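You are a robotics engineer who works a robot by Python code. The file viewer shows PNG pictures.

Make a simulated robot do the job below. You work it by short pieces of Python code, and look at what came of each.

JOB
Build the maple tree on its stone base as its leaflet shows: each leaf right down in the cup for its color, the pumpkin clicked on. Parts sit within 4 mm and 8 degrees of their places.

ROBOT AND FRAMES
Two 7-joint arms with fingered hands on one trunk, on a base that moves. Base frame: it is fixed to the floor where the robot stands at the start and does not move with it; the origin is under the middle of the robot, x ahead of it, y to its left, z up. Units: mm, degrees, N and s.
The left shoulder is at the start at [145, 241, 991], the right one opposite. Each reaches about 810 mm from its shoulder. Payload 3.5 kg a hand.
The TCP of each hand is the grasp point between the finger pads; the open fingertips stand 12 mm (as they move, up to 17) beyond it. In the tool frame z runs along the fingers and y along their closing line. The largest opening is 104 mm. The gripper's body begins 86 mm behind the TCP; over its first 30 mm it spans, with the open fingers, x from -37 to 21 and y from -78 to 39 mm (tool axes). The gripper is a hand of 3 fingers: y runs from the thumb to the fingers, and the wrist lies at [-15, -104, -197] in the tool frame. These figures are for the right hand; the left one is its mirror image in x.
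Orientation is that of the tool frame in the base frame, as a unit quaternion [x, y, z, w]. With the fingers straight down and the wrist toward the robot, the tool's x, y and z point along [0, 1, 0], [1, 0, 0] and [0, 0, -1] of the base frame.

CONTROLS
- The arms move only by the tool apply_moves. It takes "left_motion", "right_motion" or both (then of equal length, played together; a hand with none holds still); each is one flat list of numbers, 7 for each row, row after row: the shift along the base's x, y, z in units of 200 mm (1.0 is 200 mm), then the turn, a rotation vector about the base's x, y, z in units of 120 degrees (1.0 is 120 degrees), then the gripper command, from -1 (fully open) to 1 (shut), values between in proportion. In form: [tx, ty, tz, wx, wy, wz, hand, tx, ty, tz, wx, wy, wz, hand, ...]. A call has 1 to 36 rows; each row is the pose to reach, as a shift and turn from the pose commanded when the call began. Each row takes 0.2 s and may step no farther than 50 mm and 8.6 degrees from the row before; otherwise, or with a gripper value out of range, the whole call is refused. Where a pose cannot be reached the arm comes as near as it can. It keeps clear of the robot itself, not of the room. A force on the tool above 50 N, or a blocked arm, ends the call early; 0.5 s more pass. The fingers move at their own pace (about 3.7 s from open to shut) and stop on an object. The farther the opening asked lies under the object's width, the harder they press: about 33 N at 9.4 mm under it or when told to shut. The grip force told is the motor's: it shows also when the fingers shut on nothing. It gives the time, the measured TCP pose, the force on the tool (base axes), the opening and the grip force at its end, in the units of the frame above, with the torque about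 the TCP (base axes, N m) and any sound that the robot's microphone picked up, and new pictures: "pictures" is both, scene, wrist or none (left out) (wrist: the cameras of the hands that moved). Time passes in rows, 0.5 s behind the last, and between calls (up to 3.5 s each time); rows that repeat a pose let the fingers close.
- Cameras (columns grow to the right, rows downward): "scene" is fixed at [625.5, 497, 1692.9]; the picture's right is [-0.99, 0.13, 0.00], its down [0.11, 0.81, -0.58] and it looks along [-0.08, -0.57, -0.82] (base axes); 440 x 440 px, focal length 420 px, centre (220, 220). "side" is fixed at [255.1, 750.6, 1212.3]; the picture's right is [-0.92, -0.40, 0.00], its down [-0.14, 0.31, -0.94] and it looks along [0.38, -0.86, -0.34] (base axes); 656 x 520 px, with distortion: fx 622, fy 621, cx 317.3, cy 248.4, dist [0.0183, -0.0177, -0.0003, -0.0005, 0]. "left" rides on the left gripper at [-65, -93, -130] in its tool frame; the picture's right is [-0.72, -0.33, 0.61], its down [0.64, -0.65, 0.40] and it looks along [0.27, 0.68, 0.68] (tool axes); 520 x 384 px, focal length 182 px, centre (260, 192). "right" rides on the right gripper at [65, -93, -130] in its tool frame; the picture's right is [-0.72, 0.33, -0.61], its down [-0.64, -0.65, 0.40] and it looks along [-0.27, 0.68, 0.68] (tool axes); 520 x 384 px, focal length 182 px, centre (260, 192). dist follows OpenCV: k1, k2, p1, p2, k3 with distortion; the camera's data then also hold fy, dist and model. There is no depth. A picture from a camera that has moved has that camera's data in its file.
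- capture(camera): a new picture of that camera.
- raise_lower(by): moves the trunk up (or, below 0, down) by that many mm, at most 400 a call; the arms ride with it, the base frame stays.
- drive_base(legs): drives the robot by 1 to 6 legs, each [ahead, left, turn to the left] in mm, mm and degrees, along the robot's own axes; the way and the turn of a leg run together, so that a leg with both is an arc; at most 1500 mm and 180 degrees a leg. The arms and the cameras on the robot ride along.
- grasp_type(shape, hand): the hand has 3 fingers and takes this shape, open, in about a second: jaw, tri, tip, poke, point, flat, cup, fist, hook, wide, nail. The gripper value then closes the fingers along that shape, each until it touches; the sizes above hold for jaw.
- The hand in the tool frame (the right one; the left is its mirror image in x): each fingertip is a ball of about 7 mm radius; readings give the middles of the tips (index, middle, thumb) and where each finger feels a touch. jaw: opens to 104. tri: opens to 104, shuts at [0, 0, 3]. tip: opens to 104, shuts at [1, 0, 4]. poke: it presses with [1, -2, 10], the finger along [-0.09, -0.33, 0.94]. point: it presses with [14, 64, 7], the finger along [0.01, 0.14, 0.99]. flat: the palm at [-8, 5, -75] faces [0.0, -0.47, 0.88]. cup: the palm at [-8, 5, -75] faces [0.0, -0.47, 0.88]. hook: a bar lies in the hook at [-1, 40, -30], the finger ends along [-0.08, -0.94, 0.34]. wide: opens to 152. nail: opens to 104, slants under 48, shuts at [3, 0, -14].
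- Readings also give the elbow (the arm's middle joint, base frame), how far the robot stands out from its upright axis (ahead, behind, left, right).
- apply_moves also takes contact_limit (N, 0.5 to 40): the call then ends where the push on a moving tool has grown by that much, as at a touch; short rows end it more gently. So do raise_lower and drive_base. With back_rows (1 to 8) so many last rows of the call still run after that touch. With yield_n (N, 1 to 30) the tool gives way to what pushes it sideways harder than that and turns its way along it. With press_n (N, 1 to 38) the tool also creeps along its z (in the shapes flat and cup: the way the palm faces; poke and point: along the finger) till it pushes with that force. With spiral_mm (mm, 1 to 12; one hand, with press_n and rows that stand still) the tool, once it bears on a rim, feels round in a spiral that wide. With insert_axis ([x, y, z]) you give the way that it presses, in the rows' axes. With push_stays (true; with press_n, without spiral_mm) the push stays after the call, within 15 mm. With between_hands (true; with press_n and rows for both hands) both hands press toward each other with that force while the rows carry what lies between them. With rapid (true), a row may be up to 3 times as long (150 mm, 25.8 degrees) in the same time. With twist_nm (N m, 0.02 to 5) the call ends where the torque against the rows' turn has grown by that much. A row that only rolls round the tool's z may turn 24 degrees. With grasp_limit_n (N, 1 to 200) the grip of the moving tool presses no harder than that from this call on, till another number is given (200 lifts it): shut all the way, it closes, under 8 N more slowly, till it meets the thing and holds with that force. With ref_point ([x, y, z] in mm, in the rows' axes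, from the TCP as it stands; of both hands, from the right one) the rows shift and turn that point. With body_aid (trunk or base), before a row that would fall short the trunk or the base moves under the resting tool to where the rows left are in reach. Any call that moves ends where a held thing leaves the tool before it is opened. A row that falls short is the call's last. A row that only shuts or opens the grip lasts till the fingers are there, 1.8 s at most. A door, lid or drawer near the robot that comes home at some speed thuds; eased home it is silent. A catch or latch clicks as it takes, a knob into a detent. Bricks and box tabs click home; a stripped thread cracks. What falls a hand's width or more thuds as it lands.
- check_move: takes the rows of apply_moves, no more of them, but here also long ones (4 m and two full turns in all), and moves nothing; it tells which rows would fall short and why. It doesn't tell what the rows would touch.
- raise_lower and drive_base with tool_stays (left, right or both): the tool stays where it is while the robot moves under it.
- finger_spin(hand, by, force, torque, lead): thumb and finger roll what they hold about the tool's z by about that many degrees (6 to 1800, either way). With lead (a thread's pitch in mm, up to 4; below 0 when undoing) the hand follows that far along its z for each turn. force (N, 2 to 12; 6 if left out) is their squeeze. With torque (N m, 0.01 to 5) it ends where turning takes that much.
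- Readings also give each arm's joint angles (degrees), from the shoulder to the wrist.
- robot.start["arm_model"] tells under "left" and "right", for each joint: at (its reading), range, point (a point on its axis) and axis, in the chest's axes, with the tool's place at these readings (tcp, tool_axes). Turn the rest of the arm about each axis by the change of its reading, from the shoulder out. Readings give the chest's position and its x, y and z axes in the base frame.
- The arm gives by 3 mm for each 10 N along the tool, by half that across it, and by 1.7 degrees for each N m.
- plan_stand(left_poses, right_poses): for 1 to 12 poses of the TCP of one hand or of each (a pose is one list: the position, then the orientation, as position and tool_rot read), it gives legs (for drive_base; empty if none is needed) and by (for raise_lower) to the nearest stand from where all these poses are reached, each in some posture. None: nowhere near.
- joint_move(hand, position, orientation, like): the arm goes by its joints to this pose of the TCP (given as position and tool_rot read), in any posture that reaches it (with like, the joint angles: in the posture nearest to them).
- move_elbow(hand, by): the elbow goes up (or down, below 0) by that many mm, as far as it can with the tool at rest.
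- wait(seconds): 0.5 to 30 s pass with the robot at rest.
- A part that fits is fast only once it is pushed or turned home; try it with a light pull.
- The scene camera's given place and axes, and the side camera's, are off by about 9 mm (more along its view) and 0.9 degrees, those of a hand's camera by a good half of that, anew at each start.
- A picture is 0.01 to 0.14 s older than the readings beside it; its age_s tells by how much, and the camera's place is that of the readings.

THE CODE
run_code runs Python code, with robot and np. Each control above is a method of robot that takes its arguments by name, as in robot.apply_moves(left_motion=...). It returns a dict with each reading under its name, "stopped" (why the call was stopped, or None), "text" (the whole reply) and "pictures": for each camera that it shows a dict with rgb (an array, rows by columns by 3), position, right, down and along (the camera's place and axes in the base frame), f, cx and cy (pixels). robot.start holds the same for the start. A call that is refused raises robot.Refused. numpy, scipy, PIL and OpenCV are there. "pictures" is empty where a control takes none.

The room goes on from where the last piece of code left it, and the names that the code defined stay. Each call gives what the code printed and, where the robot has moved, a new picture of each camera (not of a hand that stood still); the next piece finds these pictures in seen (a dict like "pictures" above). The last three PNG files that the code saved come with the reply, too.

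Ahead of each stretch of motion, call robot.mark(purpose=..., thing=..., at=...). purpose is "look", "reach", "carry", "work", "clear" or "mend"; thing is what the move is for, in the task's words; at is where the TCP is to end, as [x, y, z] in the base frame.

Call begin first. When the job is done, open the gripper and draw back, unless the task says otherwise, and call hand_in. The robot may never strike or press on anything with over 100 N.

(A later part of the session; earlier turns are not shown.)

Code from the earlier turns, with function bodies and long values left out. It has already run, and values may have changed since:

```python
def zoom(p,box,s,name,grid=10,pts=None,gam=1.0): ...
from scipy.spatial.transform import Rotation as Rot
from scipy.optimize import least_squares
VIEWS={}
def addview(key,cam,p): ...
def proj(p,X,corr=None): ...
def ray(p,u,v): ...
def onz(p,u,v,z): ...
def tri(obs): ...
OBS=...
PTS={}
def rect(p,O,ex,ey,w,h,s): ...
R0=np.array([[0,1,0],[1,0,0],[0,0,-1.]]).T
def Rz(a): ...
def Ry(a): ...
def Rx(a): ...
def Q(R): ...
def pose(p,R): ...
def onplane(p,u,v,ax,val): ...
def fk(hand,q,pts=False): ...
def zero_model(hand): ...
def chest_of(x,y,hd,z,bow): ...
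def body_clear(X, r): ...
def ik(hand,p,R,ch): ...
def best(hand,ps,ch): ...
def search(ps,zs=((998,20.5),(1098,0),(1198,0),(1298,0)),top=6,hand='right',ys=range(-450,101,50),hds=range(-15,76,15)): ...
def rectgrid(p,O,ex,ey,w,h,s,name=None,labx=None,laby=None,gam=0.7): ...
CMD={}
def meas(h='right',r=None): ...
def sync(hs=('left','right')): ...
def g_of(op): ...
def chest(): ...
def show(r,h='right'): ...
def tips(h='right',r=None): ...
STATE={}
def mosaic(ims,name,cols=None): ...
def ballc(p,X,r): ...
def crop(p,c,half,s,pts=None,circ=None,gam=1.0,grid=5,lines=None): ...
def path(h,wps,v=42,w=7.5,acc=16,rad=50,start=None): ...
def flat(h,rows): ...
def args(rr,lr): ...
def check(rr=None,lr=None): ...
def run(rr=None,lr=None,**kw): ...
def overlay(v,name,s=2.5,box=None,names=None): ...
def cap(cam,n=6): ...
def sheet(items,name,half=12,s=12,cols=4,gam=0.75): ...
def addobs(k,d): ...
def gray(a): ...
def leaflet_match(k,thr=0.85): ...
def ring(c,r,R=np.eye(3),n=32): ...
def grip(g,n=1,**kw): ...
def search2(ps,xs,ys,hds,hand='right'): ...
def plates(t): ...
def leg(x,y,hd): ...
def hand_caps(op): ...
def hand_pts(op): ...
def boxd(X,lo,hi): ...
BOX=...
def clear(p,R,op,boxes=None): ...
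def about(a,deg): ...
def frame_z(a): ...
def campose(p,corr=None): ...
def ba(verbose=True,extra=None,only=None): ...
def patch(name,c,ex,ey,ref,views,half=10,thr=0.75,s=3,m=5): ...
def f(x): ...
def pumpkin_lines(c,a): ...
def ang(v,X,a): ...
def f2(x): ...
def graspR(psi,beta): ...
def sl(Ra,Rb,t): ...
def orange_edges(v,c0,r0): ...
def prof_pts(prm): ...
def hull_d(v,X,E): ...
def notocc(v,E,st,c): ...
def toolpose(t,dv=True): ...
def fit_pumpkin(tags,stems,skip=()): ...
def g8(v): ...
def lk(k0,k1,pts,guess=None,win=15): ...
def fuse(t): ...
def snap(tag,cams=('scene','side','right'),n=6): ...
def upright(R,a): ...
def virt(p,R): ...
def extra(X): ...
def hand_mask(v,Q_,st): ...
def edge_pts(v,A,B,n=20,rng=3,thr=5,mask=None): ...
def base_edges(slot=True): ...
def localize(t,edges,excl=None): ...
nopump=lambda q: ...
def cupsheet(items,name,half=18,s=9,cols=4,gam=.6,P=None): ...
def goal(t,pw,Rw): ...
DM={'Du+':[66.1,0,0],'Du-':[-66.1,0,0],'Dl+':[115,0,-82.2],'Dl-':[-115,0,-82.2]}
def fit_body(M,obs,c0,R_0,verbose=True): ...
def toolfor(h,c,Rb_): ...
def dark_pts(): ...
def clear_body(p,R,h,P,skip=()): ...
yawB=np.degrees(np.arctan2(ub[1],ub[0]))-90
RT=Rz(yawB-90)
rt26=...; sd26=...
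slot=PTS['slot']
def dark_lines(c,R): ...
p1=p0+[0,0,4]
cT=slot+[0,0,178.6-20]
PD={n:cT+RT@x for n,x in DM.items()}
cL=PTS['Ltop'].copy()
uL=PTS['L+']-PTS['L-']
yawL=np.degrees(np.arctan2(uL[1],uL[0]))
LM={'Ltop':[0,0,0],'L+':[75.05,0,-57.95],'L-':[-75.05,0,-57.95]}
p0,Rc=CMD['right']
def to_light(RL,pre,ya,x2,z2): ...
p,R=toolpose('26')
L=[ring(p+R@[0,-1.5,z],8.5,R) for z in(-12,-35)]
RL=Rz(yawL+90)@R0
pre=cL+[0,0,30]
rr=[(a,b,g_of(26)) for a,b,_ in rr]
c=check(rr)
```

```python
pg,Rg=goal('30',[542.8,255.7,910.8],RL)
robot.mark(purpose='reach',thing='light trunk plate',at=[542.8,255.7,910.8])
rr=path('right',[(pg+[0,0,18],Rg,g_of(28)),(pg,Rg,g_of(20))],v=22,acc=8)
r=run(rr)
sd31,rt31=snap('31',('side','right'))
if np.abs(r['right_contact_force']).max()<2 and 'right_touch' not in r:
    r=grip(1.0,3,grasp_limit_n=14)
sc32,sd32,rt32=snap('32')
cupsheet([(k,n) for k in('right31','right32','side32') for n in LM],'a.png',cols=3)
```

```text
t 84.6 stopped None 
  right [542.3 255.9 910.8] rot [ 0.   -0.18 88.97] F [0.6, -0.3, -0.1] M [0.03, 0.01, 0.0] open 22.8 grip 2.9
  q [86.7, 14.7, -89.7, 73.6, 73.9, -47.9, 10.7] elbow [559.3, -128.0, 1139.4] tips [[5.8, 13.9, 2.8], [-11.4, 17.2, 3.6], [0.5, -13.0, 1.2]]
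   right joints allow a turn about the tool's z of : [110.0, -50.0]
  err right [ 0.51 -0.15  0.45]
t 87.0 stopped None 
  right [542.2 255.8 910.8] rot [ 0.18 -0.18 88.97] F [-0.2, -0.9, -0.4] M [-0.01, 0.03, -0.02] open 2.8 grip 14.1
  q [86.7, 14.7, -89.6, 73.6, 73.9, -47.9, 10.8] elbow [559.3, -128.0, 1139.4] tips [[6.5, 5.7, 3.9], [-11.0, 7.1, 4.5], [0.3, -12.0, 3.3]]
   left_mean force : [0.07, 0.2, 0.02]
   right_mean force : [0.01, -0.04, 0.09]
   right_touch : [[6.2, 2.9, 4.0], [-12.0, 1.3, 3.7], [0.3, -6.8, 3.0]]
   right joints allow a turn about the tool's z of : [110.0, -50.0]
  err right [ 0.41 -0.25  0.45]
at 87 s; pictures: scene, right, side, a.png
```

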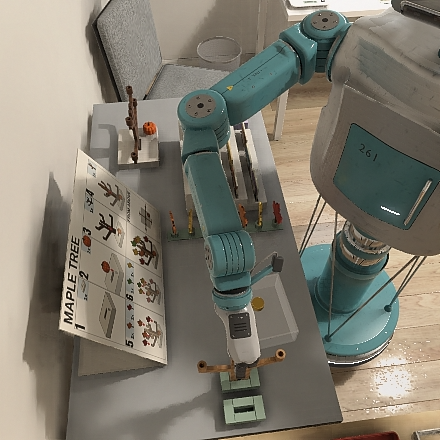

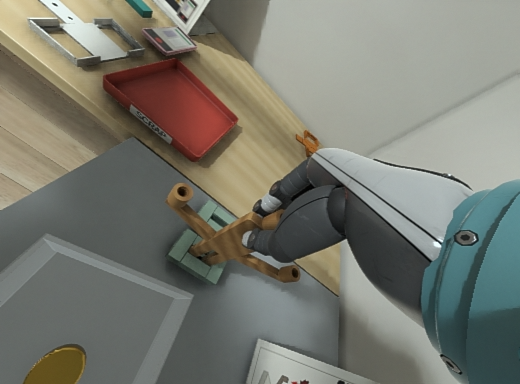

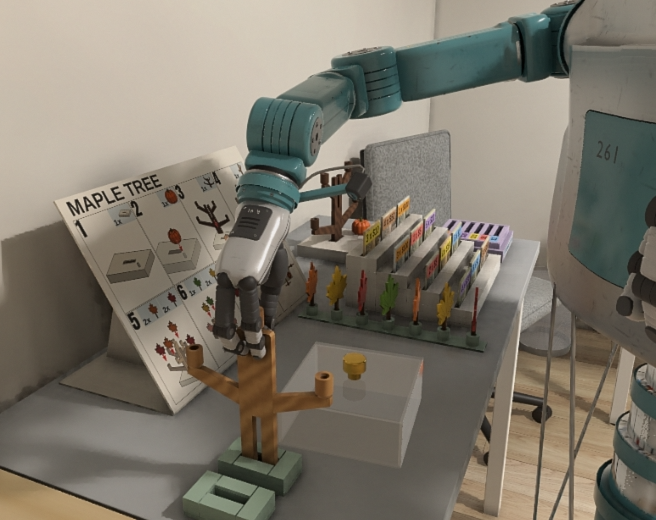

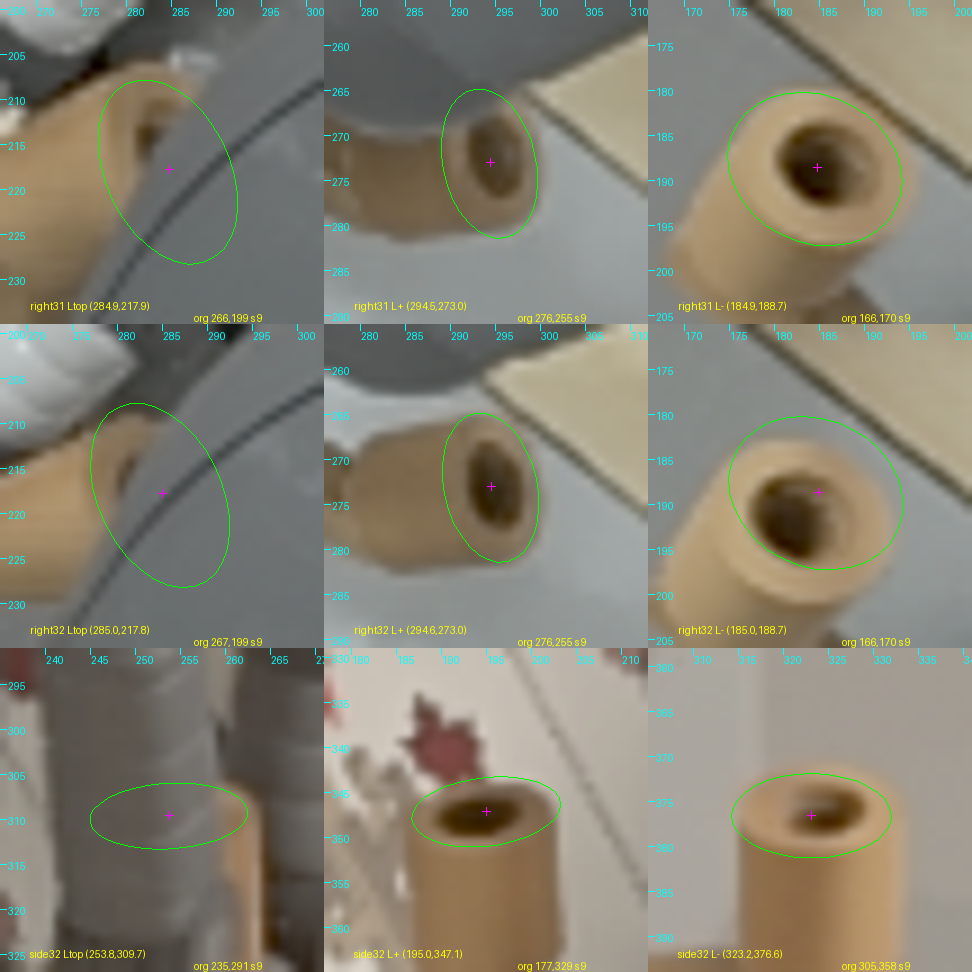

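```python
robot.mark(purpose='carry',thing='light trunk plate',at=[738,-461,934])
p0,Rc=CMD['right']
r=run(path('right',[(p0+[0,0,50],Rc,None)],v=16,acc=5))
sc33,sd33,rt33=snap('33')
PL={n:cL+[0,-2,50]+Rz(3)@np.array(x) for n,x in LM.items()}
cupsheet([(k,n) for k in('right33','side33','scene33') for n in('L+','L-')],'a.png',P=PL,cols=4)
zoom(sd33,(180,270,345,470),6,'b.png',gam=.7)
zoom(rt33,(150,170,320,300),7,'c.png',gam=.7)
```

```text
t 88.6 stopped None 
  right [542.6 255.2 958.7] rot [ 0.18 -0.18 88.97] F [0.5, -0.1, -0.5] M [-0.05, 0.0, -0.02] open 2.8 grip 14.1
  q [90.8, 15.6, -86.7, 76.0, 76.5, -53.1, 11.2] elbow [568.1, -129.0, 1160.7] tips [[6.6, 6.3, 4.3], [-11.5, 6.4, 4.1], [0.3, -12.0, 3.3]]
   right_touch : [[5.5, 2.5, 3.9], [-11.9, 1.8, 3.1], [0.0, -6.9, 3.3]]
   right joints allow a turn about the tool's z of : [110.0, -50.0]
  err right [ 0.81 -0.85 -1.65]
at 89 s; pictures: scene, right, side, a.png, b.png, c.png
```

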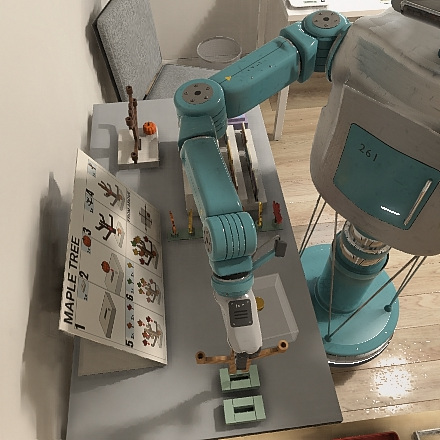

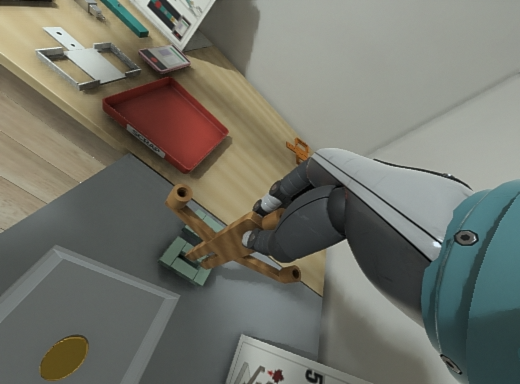

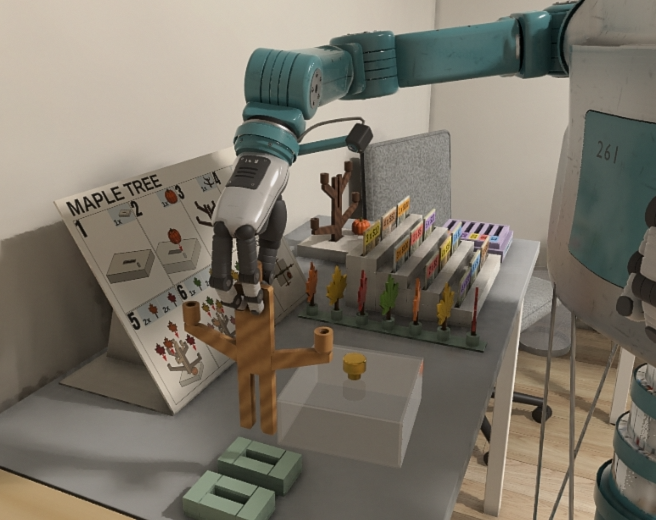

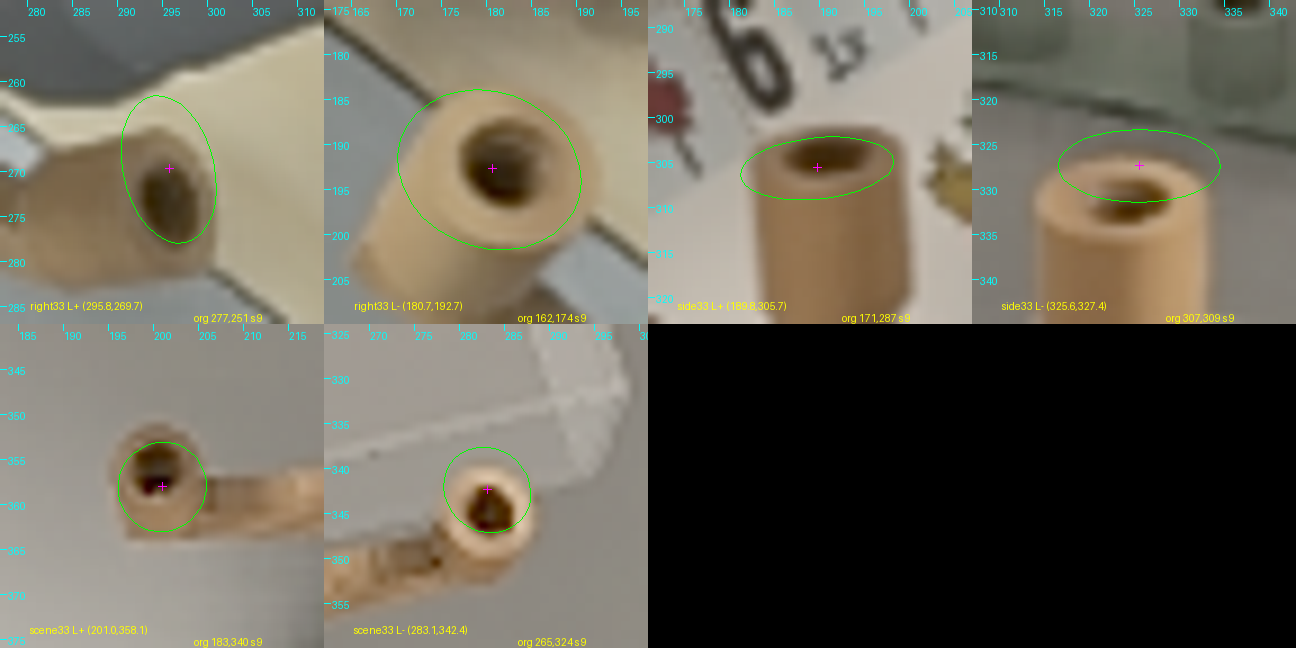

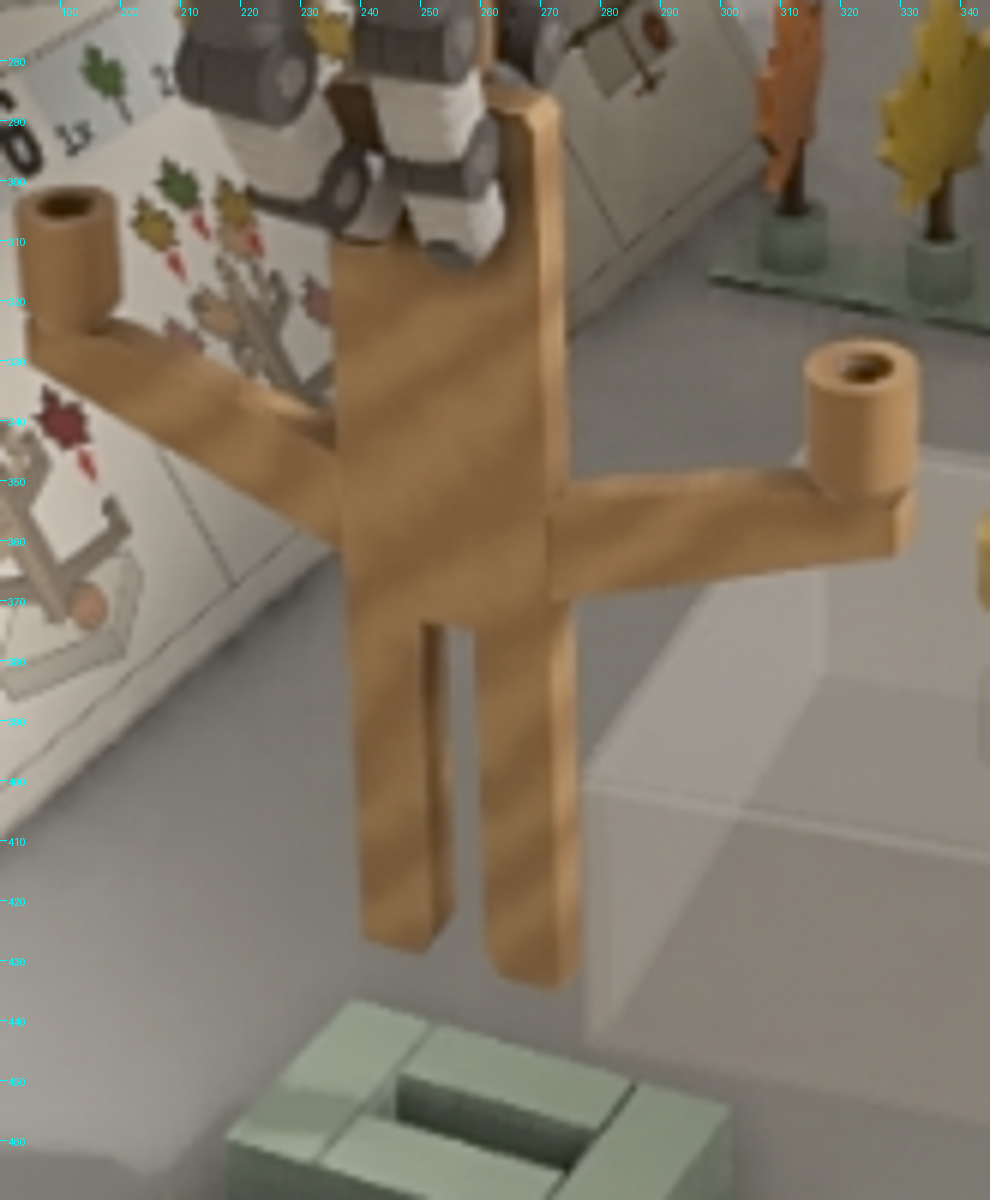

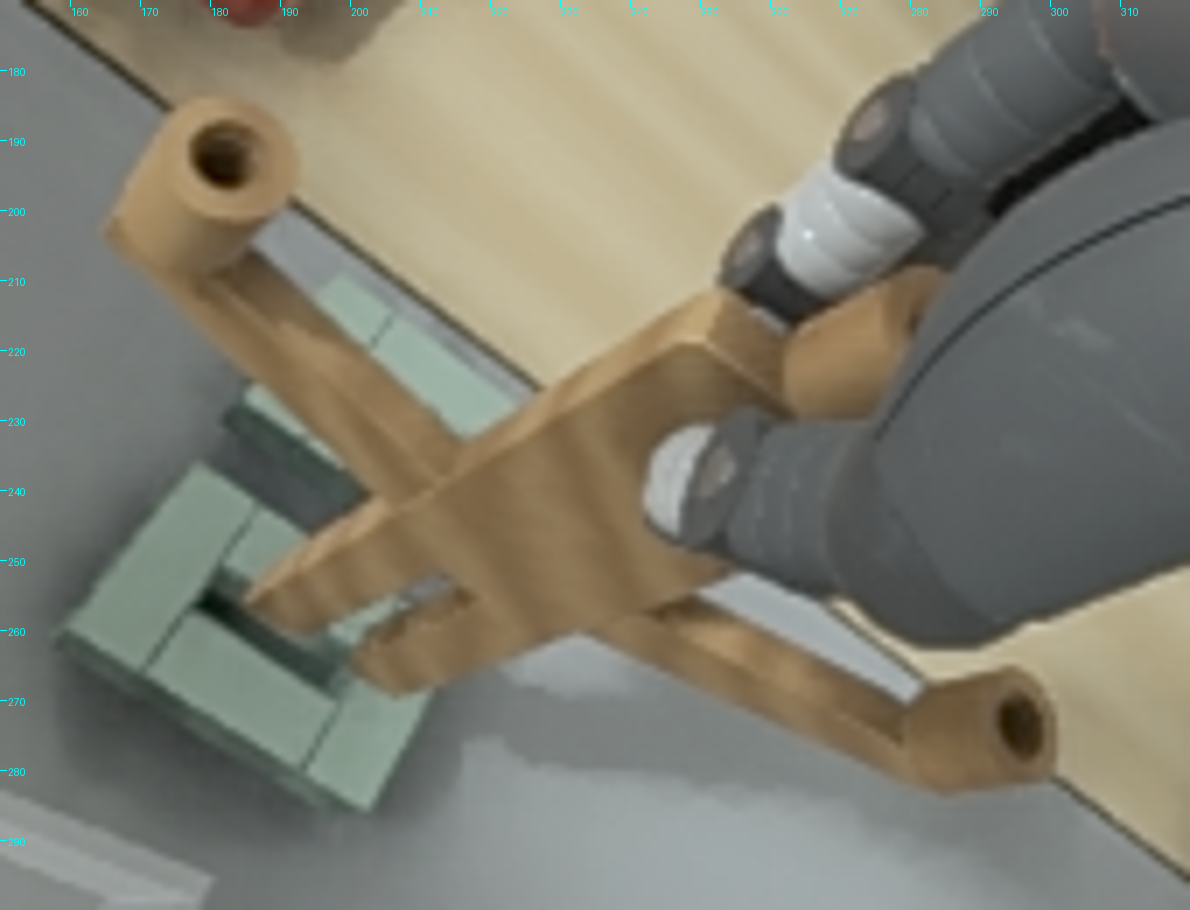

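```python
o33={'right33':{'L+':(295.8,273.4),'L-':(182.7,192.1)},'side33':{'L+':(191.0,304.1),'L-':(323.6,331.0)},'scene33':{'L+':(200.1,356.0),'L-':(283.2,344.5)}}
def lmodel(H,S,t,w=20): return dict(LM,**{'a':[w,t/2,-H],'b':[-w,t/2,-H],'c':[-w,-t/2,-H],'d':[w,-t/2,-H],'e':[5.2,t/2,-S],'f':[-5.2,t/2,-S]})
o33['side33'].update({'a':(240.1,426.3),'b':(273.0,434.3),'e':(250.2,373.2),'f':(258.8,375)}); o33['right33'].update({'c':(184.4,256.0),'d':(206.7,269.6)})
def fit_light(obs,edges,x0,free=True):
    def unpack(x): return x[:3],Rot.from_rotvec(np.radians(x[3:6])).as_matrix(),x[6],x[7],x[8],x[9]
    x=np.array(x0,float)
    for it in range(3):
        c,R,H,S,t,w=unpack(x); EE=[]
        if it>0:
            for k,sx,sy,z0,z1 in edges:
                for X,q,N in edge_pts(VIEWS[k],c+R@[sx*w,sy*t/2,z0],c+R@[sx*w,sy*t/2,z1],8,rng=1.5): EE.append((k,sx,sy,((X-c)@R)[2],q,N))
        def f(x):
            c,R,H,S,t,w=unpack(x); M=lmodel(H,S,t,w)
            o=[(proj(VIEWS[k],c+R@np.array(M[n]))-q)*(1 if n in LM else .6) for k,oo in obs.items() for n,q in oo.items()]
            o.append([.5*(proj(VIEWS[k],c+R@[sx*w,sy*t/2,z])-q)@N for k,sx,sy,z,q,N in EE])
            o.append((x[6:]-x0[6:])*(np.array([.01,.01,.3,1]) if free else 100)); return np.concatenate(o)
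        s=least_squares(f,x,loss='soft_l1',f_scale=.4); x=s.x
    c,R=unpack(x)[:2]; print(c,Rot.from_matrix(R).as_euler('ZYX',degrees=True),x[6:],'\n',s.fun.round(1)); return c,R,x
e33=[('side33',1,1,-120,-188),('side33',-1,-1,-120,-188),('side33',1,1,-55,-85),('side33',-1,-1,-30,-85),('right33',-1,1,-135,-188),('right33',1,-1,-120,-188),('right33',-1,1,-30,-80)]
cb,Rb,xL=fit_light(o33,e33,np.r_[cL+[0,-1,49],0,0,0,192.6,122.6,9.5,20])
p,R=toolpose('33'); hL=((cb-p)@R,R.T@Rb); print(hL)
def light_lines(c,R):
    H,S,t,w=xL[6:]
    return [[c+R@[x,y,z] for x,z in((w,-23),(w,-H),(8,-H),(5.2,-H+5),(5.2,-S),(-5.2,-S),(-5.2,-H+5),(-8,-H),(-w,-H),(-w,-23),(w,-23))] for y in(-t/2,t/2)]
mosaic([crop(v,proj(v,cb-[0,0,dz]),h,s,lines=light_lines(cb,Rb),gam=.7) for v,h,s,dz in((rt33,45,8,90),(sd33,45,8,155))],'a.png')
```

```text
[543.95 253.73 996.34] [ 0.36 -0.87 -0.99] [191.28 121.84   8.93  19.86] 
 [ 0.   0.1  0.1  0.2  0.   0.2 -0.1  0.2  0.   0.1 -0.2 -0.2  0.1 -0.4  0.1  0.2 -0.2 -0.1  0.   0.1  0.   0.  -0.4  0.1 -0.   0.3  0.2  0.1  0.1  0.1  0.
  0.1  0.1  0.1  0.1 -0.  -0.2  0.3  0.1 -0.  -0.1 -0.1 -0.2 -0.1 -0.3  0.1 -0.4  0.   0.   0.  -0.  -0.  -0.1 -0.1 -0.1  0.  -0.   0.   0.   0.  -0.1 -0.
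  0.1  0.1  0.1  0.   0.   0.1  0.1  0.3  0.2  0.2  0.2  0.1  0.1  0.2  0.  -0.  -0.  -0.2 -0.1]
(array([ -0.96,  -1.48, -37.3 ]), array([[-1.  ,  0.02,  0.01],
       [ 0.02,  1.  ,  0.02],
       [-0.01,  0.02, -1.  ]]))
at 89 s; pictures: a.png
```

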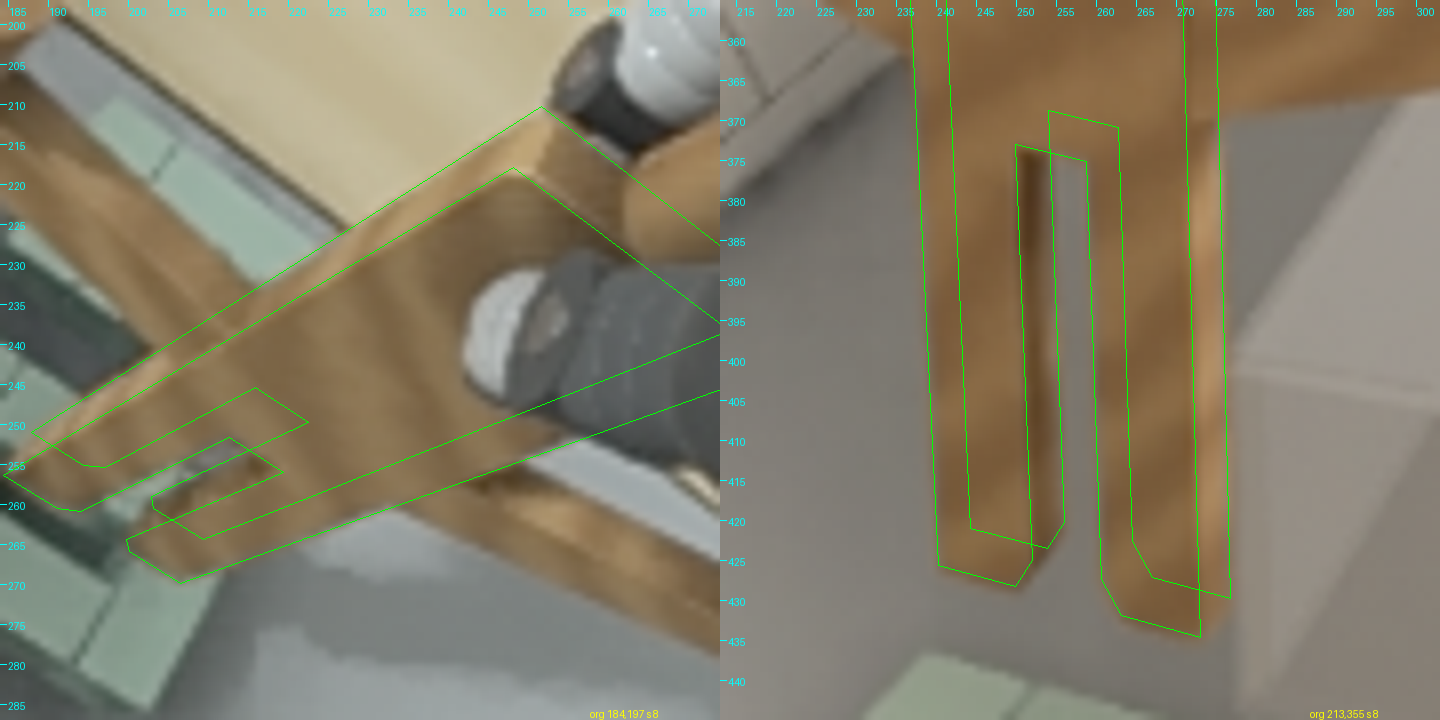

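```python
for n,o in {'Du+':{'right29':(326.6,256.6),'side30':(348.5,161.7),'scene30':(128.9,87.4)},'Du-':{'right29':(212.7,173.0),'side30':(324.5,173.7),'scene30':(128.6,118.7)},
            'Dl+':{'right29':(295.5,283.1),'side30':(355.6,192.8),'scene30':(133.8,99.8)},'Dl-':{'right29':(125.2,183.6),'side30':(314.9,218.8),'scene30':(133.9,153.8)}}.items(): OBS['T'+n]=o
addobs('right30',{'Ltop':(239.3,235.6),'L+':(257.8,276.6),'L-':(165.2,211.5)})
ba(True,extra,only=['slot']+['T'+n for n in DM]); slot=PTS['slot']
cT,RTd=fit_body(DM,{k:{n:OBS['T'+n][k] for n in DM} for k in('right29','side30','scene30')},cT,RT)
top=cT-18*RTd[:,2]; print('dark top',top)
RLT=Rz(yawB)
def light_pts():
    L=[((20,-23),(20,-191)),((0,-191),(20,-191)),((20,-112),(82,-90)),((82,-90),(84,-58))]
    return np.array([[s*x,0,z] for a,b in L for x,z in np.linspace(a,b,8) for s in(1,-1)])
for k in('lcup','ltrunk','larm'): BOX.pop(k,None)
pT,RTt=toolfor(hL,top+[0,0,191.3+14],RLT); p0,Rc=CMD['right']; print(pT)
rr=path('right',[([p0[0]+5,p0[1]-5,1070],Rc,None),([665,-110,1115],sl(Rc,RTt,.5),None),(pT+[-8,10,38],RTt,None),(pT,RTt,None)],rad=[55,120,30],v=37,acc=8,w=6)
print(sorted(clear_body(a[0],a[1],hL,light_pts()) for a in rr)[:6]); print(np.array([a[0] for a in rr[-7:]])); c=check(rr)
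if 'every row is in reach' in c['text']:
    robot.mark(purpose='carry',thing='light trunk plate',at=[738,-461,934])
    r=run(rr)
    sc34,sd34,rt34=snap('34'); p,R=toolpose('34'); c,Rr=p+R@hL[0],R@hL[1]
    P_=dict(PTS,**{n:c+Rr@x for n,x in LM.items()})
    cupsheet([('right34',n) for n in('L+','L-','TDu+','TDu-','TDl+','TDl-')]+[(k,n) for k in('side34','scene34') for n in('L+','L-')],'a.png',P=P_,half=14,s=11)
    mosaic([crop(v,proj(v,top+[0,0,dz]),h,s,lines=light_lines(c,Rr)+dark_lines(cT,RTd),gam=.7) for v,h,s,dz in((rt34,45,8,20),(sd34,36,10,10))],'b.png')
    overlay(rt34,'c.png',box=(100,170,330,350),s=5)
```

```text
slot [ 738.82 -462.15  777.73] sd [0.51 0.43 0.56] {}
pegtop [ 700.3  -511.79  788.76] sd [0.58 0.56 0.88] {'right0': (1.2, 0.4)}
pstem [421.19 -36.7  787.91] sd [0.37 0.41 0.62] {'side0': (-0.1, 1.1)}
lfBL [695.22 202.6  754.39] sd [0.6  0.56 0.7 ] {'right2': (0.9, 0.2)}
TDu+ [ 737.47 -528.23  936.09] sd [1.03 1.84 1.15] {}
TDu- [ 739.54 -395.79  936.13] sd [0.69 0.52 0.74] {}
TDl+ [ 737.16 -577.06  854.08] sd [0.92 1.9  1.42] {}
TDl- [ 740.25 -347.09  854.23] sd [0.56 0.51 0.77] {}
scene [ 9.45 -1.96  9.99  0.09 -0.08  0.1 ] [1.11 0.95 0.92 0.05 0.07 0.06]
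side [-4.44  0.91  5.28  0.31  0.36  0.47] [0.59 0.62 0.86 0.04 0.04 0.05]
left [10.36  0.66 -3.88  0.64 -0.01  0.09] [0.78 0.8  0.62 0.09 0.1  0.07]
right [ 2.01 -1.4  -5.07  0.05 -0.43  0.47] [0.39 0.41 0.37 0.07 0.07 0.05]
{'right22': [-0.06, -0.24, 0.02, 0.02, 0.01, 0.01], 'right26': [-0.16, -0.26, 0.07, 0.04, -0.02, 0.01], 'right29': [-0.01, 0.21, 0.18, -0.01, 0.01, 0.0], 'right30': [0.06, -0.03, -0.08, 0.0, 0.01, 0.0]}
body [ 738.43 -461.92  936.25] euler zyx [-90.84  -0.03   0.21] res [ 0.  -0.1  0.   0.1 -0.1  0.1 -0.  -0.  -0.1 -0.1 -0.  -0.1 -0.  -0.  -0.2  0.   0.  -0.1  0.1 -0.  -0.1 -0.   0.   0.2]
dark top [ 738.49 -461.94  918.25]
[ 737.09 -459.66 1086.3 ]
[(-6.0, 'dtop'), (-6.0, 'dtop'), (5.0, 'dtop'), (21.1, 'dtop'), (25.8, 'dtop'), (26.7, 'dtop')]
[[ 710.29 -350.01 1121.57]
 [ 717.05 -385.83 1122.56]
 [ 723.51 -420.07 1123.49]
 [ 729.41 -445.98 1117.88]
 [ 733.84 -455.59 1101.76]
 [ 736.24 -458.59 1090.35]
 [ 737.09 -459.66 1086.3 ]]
rows 28 every row is in reach
right fingertips at the last pose, as now bent (base frame): [[731.0, -454.0, 1083.0], [750.0, -453.0, 1082.0], [737.0, -472.0, 1083.0]]
t 94.7 stopped None 
  right [ 738.  -459.7 1086.3] rot [ 1.52 -0.27 88.05] F [-0.4, -0.3, -0.1] M [0.03, 0.0, 0.01] open 2.8 grip 13.7
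  q [96.7, 93.8, -66.4, 50.0, 115.2, -107.9, -83.5] elbow [491.8, -504.5, 1207.9] tips [[5.1, 6.2, 4.6], [-11.6, 8.1, 3.5], [-0.4, -12.1, 3.6]]
   right_touch : [[5.3, 1.4, 3.3], [-11.1, 2.9, 4.6], [-0.5, -6.4, 3.5]]
   right joints allow a turn about the tool's z of : [170.0, 0.0]
  err right [ 0.91 -0.04 -0.  ]
at 95 s; pictures: scene, right, side, a.png, b.png, c.png
```

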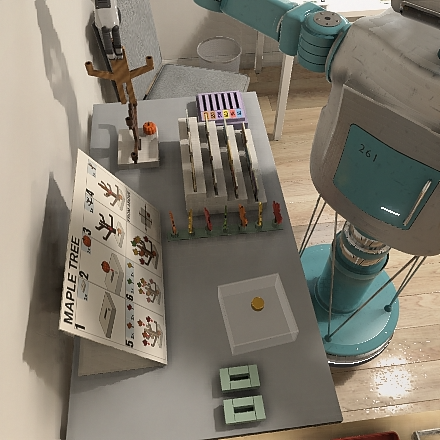

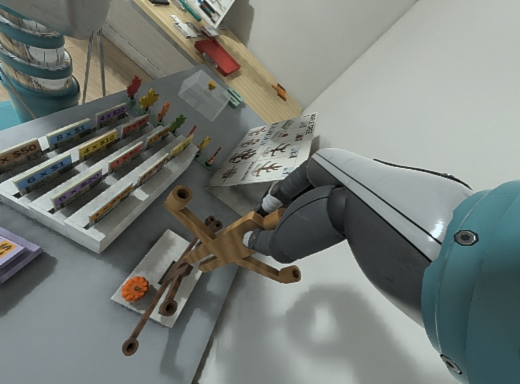

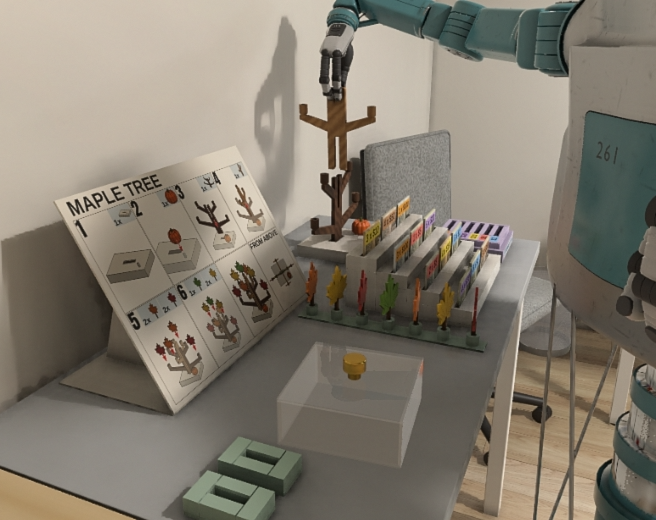

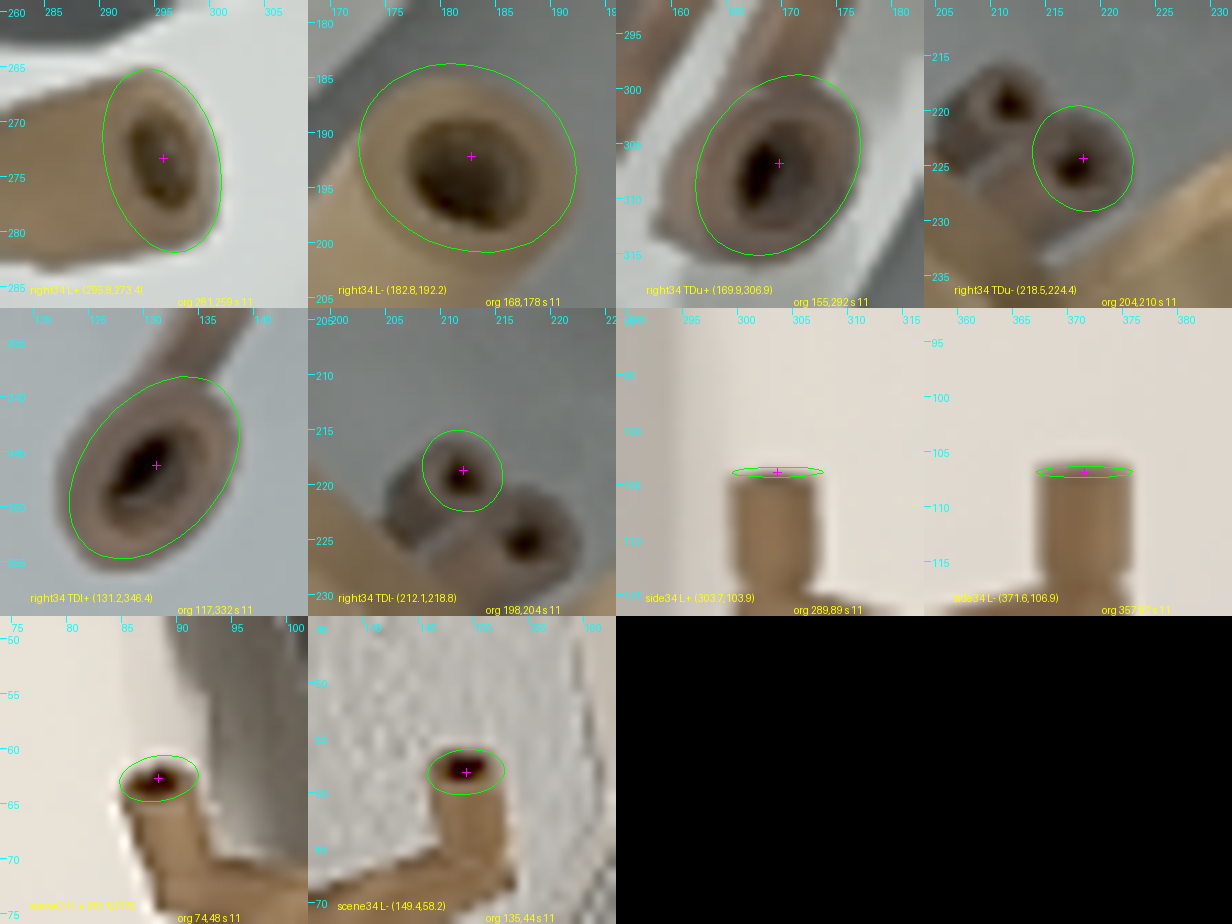

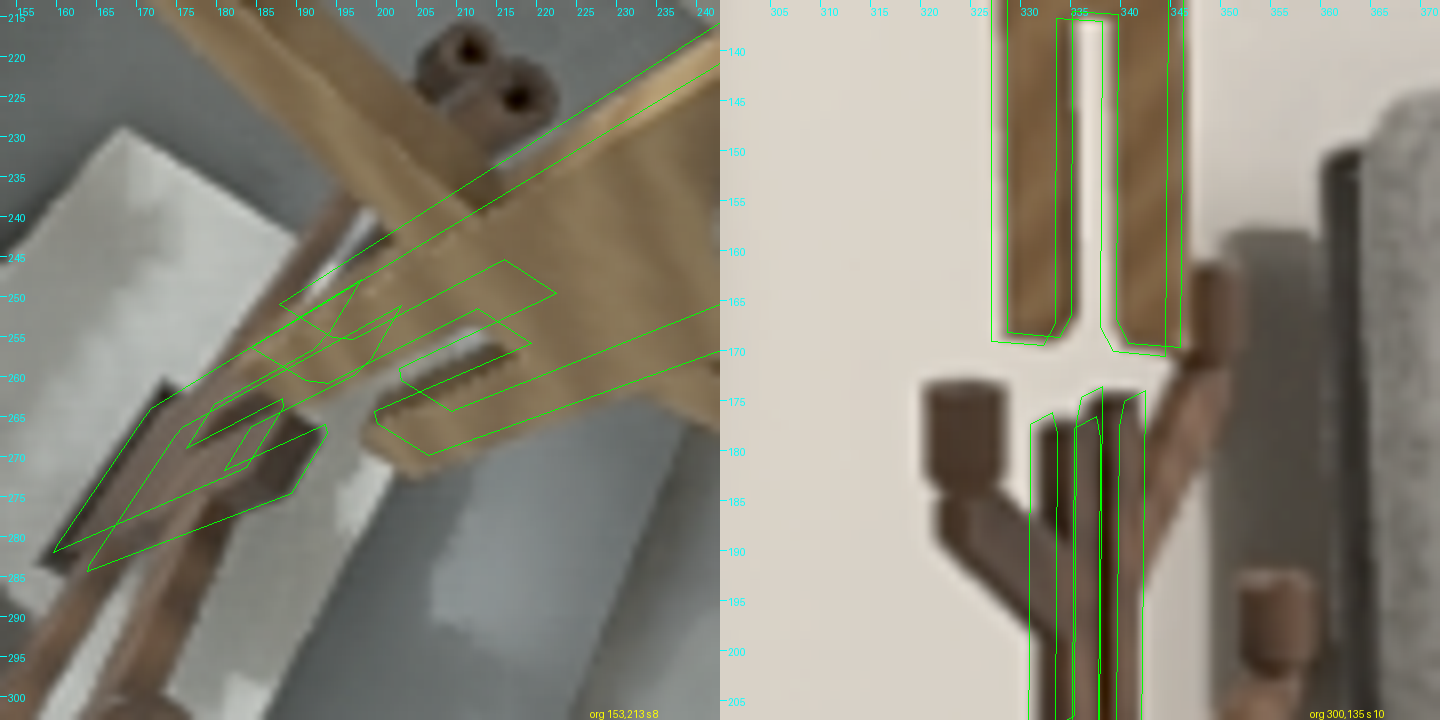

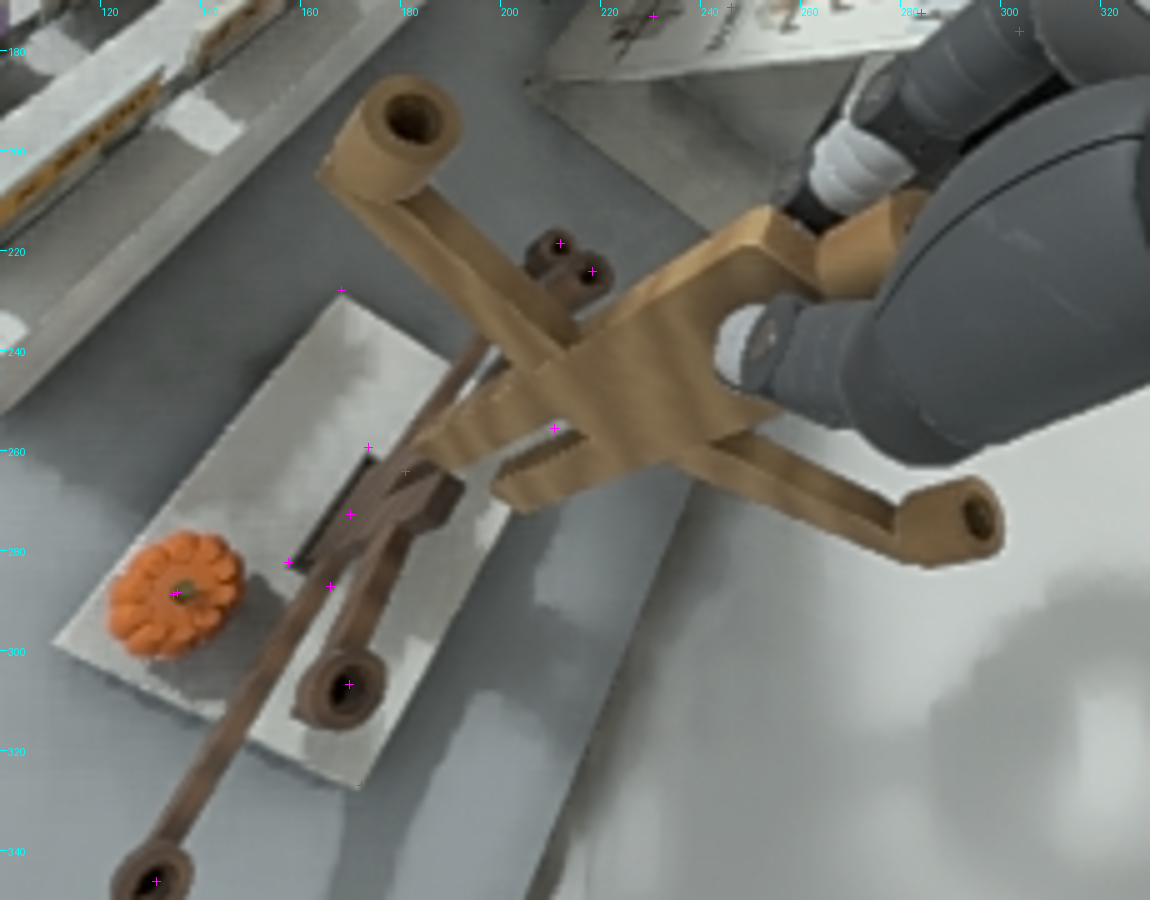

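```python
addobs('right34',{'TDu+':(169.8,307.6),'TDu-':(218.3,224.9),'TDl+':(130.8,347.2),'TDl-':(211.8,219.3),'b-+':(168.4,228.7),'b+-':(171.8,327.8)})
ba(True,extra,only=['slot']+['T'+n for n in DM]); slot=PTS['slot']
cT,RTd=fit_body(DM,{k:{n:OBS['T'+n][k] for n in DM} for k in('right29','side30','scene30','right34')},cT,RT)
top=cT-18*RTd[:,2]; print('dark top',top)
o34={'right34':{'L+':(295.9,273.8),'L-':(182.6,193.6),'d':(204.8,272.8),'c':(182.5,259.3)},'side34':{'L+':(303.3,104.3),'L-':(371.8,106.5),'a':(327.7,168.9),'b':(344.8,170.4)},'scene34':{'L+':(88.3,63.3),'L-':(149.4,58.0)}}
e34=[('side34',1,1,-120,-188),('side34',-1,-1,-120,-170),('right34',1,-1,-120,-188),('right34',-1,1,-30,-70)]
p,R=toolpose('34'); cb,Rb,_=fit_light(o34,e34,np.r_[p+R@hL[0],0,0,0,xL[6:]],free=False)
hL=((cb-p)@R,R.T@Rb); print('foot-top',cb-191.3*Rb[:,2]-top)
def dark_lines(c,R):
    return [[c+R@[x,y,z] for x,z in((20,-18),(20,-176),(18,-178.6),(-18,-178.6),(-20,-176),(-20,-18),(-8,-18),(-5.2,-23),(-5.2,-88),(5.2,-88),(5.2,-23),(8,-18),(20,-18))] for y in(-4.5,4.5)]
mosaic([crop(v,proj(v,top+[0,0,dz]),h,s,lines=L,gam=.7) for L in(light_lines(cb,Rb)+dark_lines(cT,RTd),None) for v,h,s,dz in((rt34,30,11,15),(sd34,22,15,5))],'b.png',2)
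```

```text
slot [ 739.03 -462.35  777.61] sd [0.42 0.36 0.54] {}
pegtop [ 700.49 -511.98  788.68] sd [0.52 0.52 0.87] {'right0': (1.2, 0.4)}
pstem [421.29 -36.73 787.86] sd [0.35 0.4  0.61] {'side0': (-0.1, 1.1)}
lfBL [695.34 202.65 754.38] sd [0.59 0.53 0.7 ] {'right2': (0.9, 0.2)}
TDu+ [ 737.67 -528.33  936.11] sd [0.48 0.52 0.6 ] {}
TDu- [ 739.71 -395.96  936.03] sd [0.53 0.43 0.63] {}
TDl+ [ 737.34 -577.24  854.04] sd [0.54 0.58 0.8 ] {}
TDl- [ 740.41 -347.27  854.11] sd [0.49 0.45 0.73] {}
scene [ 9.61 -1.93  9.83  0.09 -0.09  0.11] [1.08 0.95 0.88 0.05 0.06 0.06]
side [-4.44  0.94  5.17  0.31  0.36  0.48] [0.56 0.61 0.84 0.04 0.04 0.05]
left [10.26  0.71 -3.9   0.64 -0.01  0.08] [0.78 0.79 0.62 0.09 0.1  0.07]
right [ 2.03 -1.38 -4.95  0.07 -0.42  0.47] [0.37 0.39 0.36 0.07 0.06 0.05]
{'right26': [-0.14, -0.24, 0.09, 0.04, -0.01, 0.01], 'right29': [0.03, 0.24, 0.23, -0.02, 0.01, -0.0], 'right30': [0.05, -0.01, -0.09, -0.0, 0.0, 0.0], 'right34': [0.07, -0.2, 0.05, 0.04, 0.02, 0.0]}
body [ 738.64 -462.13  936.17] euler zyx [-90.82  -0.04   0.18] res [ 0.  -0.1  0.1  0.2 -0.1  0.2  0.   0.1 -0.2 -0.1 -0.  -0.  -0.  -0.  -0.2  0.  -0.  -0.1  0.1 -0.  -0.1 -0.   0.   0.2 -0.  -0.1 -0.  -0.1  0.  -0.1  0.2
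 -0. ]
dark top [ 738.7  -462.15  918.17]
[ 740.68 -461.73 1122.57] [ 0.02  0.42 -1.71] [191.28 121.84   8.93  19.86] 
 [-0.2 -0.  -0.1 -0.   0.1 -0.1 -0.1  0.   0.1 -0.  -0.3  0.1  0.3  0.   0.4 -0.1  0.  -0.1 -0.3 -0.2  0.2  0.1  0.1  0.2  0.1  0.1  0.1  0.1  0.1  0.1  0.1
  0.1  0.   0.   0.   0.  -0.  -0.  -0.   0.   0.  -0.1  0.1  0.   0.1  0.   0.   0.1  0.   0.1  0.  -0.   0.   0.  -0.  -0. ]
foot-top [ 0.58 -5.29 13.19]
at 95 s; pictures: b.png
```

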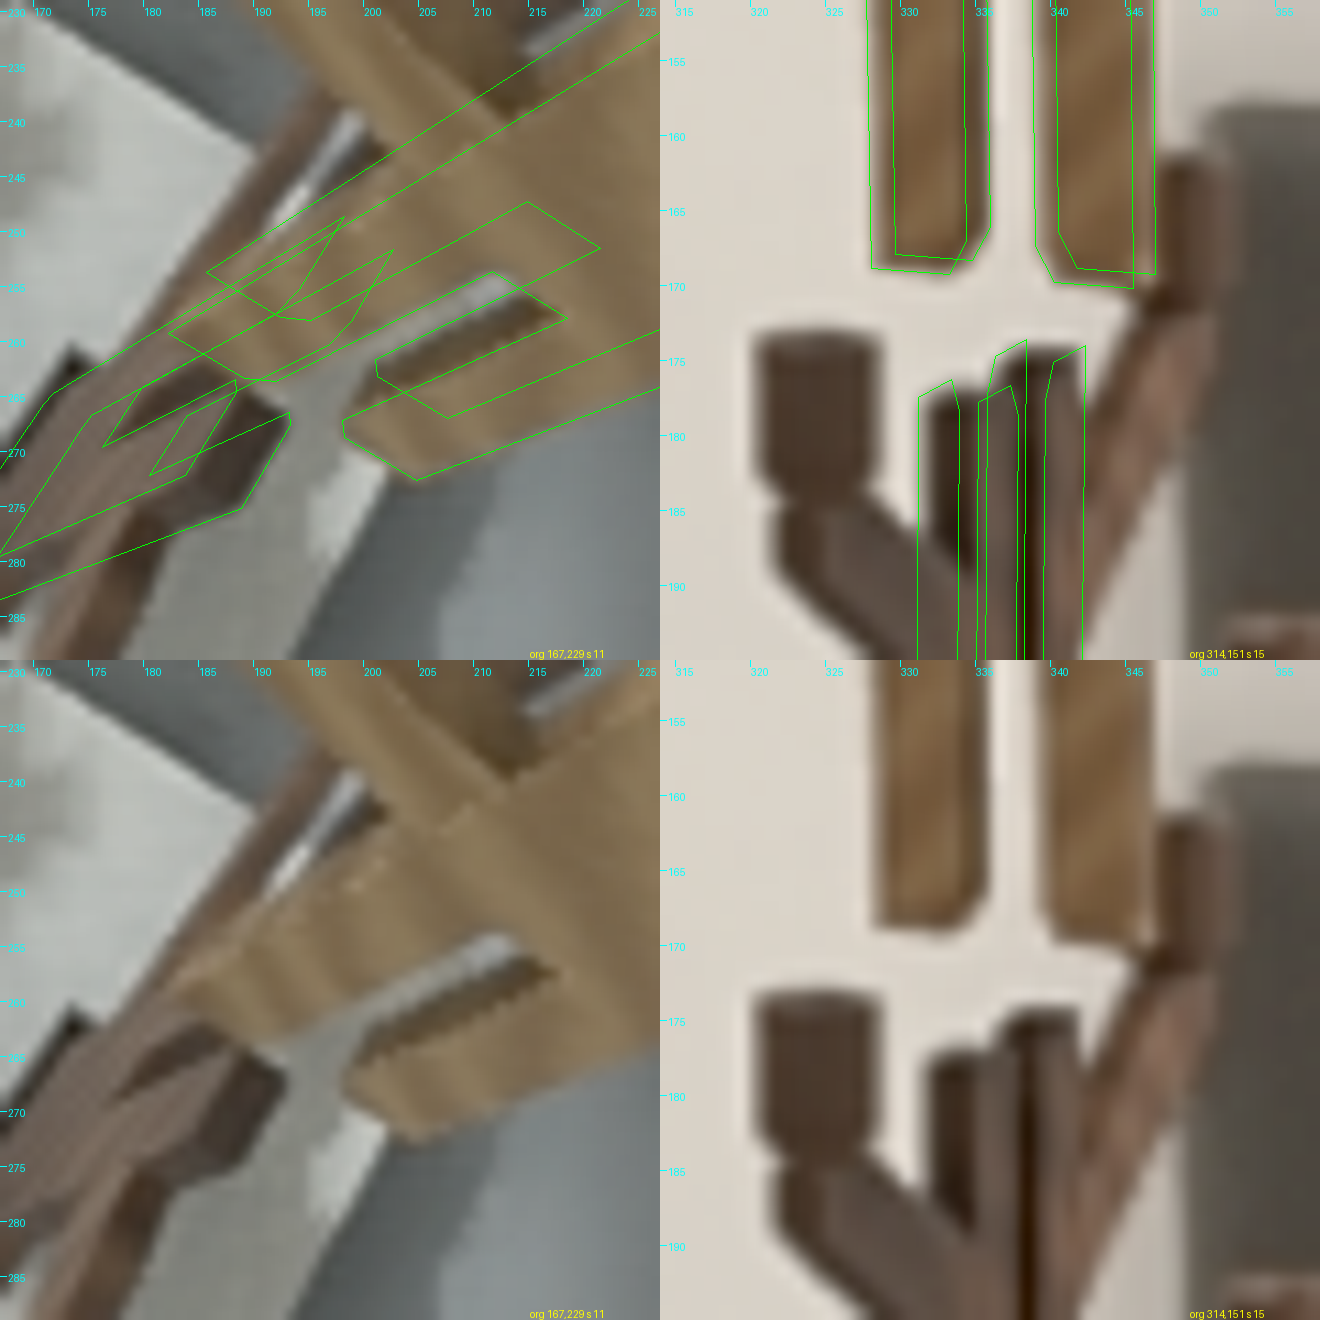

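```python
RLT=RTd@Rz(90)
def light_goal(t,h): return goal(t,*toolfor(hL,top+RTd[:,2]*(191.3+h),RLT))
pa,Ra=light_goal('34',6); pb_,Rb_=light_goal('34',-58)
rr=path('right',[(pa,Ra,None),(pb_,Rb_,None)],rad=3,v=12,acc=4,w=1.0); c=check(rr)
robot.mark(purpose='carry',thing='light trunk plate',at=[737.5,-460,934])
r=run(rr,contact_limit=4)
sc35,sd35,rt35=snap('35'); p,R=toolpose('35'); c,Rr=p+R@hL[0],R@hL[1]; print('foot-top',c-191.3*Rr[:,2]-top)
P_=dict(PTS,**{n:c+Rr@x for n,x in LM.items()})
cupsheet([('right35',n) for n in('L+','L-','TDu+','TDu-','TDl+','TDl-')]+[(k,n) for k in('side35','scene35') for n in('L+','L-')],'a.png',P=P_,half=14,s=11)
mosaic([crop(v,proj(v,top+[0,0,dz]),h,s,lines=L,gam=.7) for L in(light_lines(c,Rr)+dark_lines(cT,RTd),None) for v,h,s,dz in((rt35,33,10,-20),(sd35,30,11,-25))],'b.png',2)
```

```text
rows 11 every row is in reach
right fingertips at the last pose, as now bent (base frame): [[731.0, -453.0, 1012.0], [747.0, -452.0, 1012.0], [736.0, -471.0, 1012.0]]
t 98.4 stopped None 
  right [ 736.5 -459.4 1015.1] rot [ 2.33 -2.33 87.34] F [0.7, -0.3, 0.4] M [-0.01, 0.02, 0.02] open 2.3 grip 14.2
  q [90.2, 98.8, -81.8, 55.1, 130.5, -93.0, -91.5] elbow [472.8, -516.1, 1203.2] tips [[5.1, 6.2, 4.6], [-11.6, 8.1, 3.5], [-0.4, -12.1, 3.6]]
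   right_touch : [[4.9, 1.9, 3.7], [-10.9, 3.2, 3.8], [-0.2, -6.5, 3.1]]
   right joints allow a turn about the tool's z of : [190.0, -30.0]
  err right [ 1.39 -0.54 -0.13]
foot-top [  0.06   0.22 -57.59]
at 98 s; pictures: scene, right, side, a.png, b.png
```

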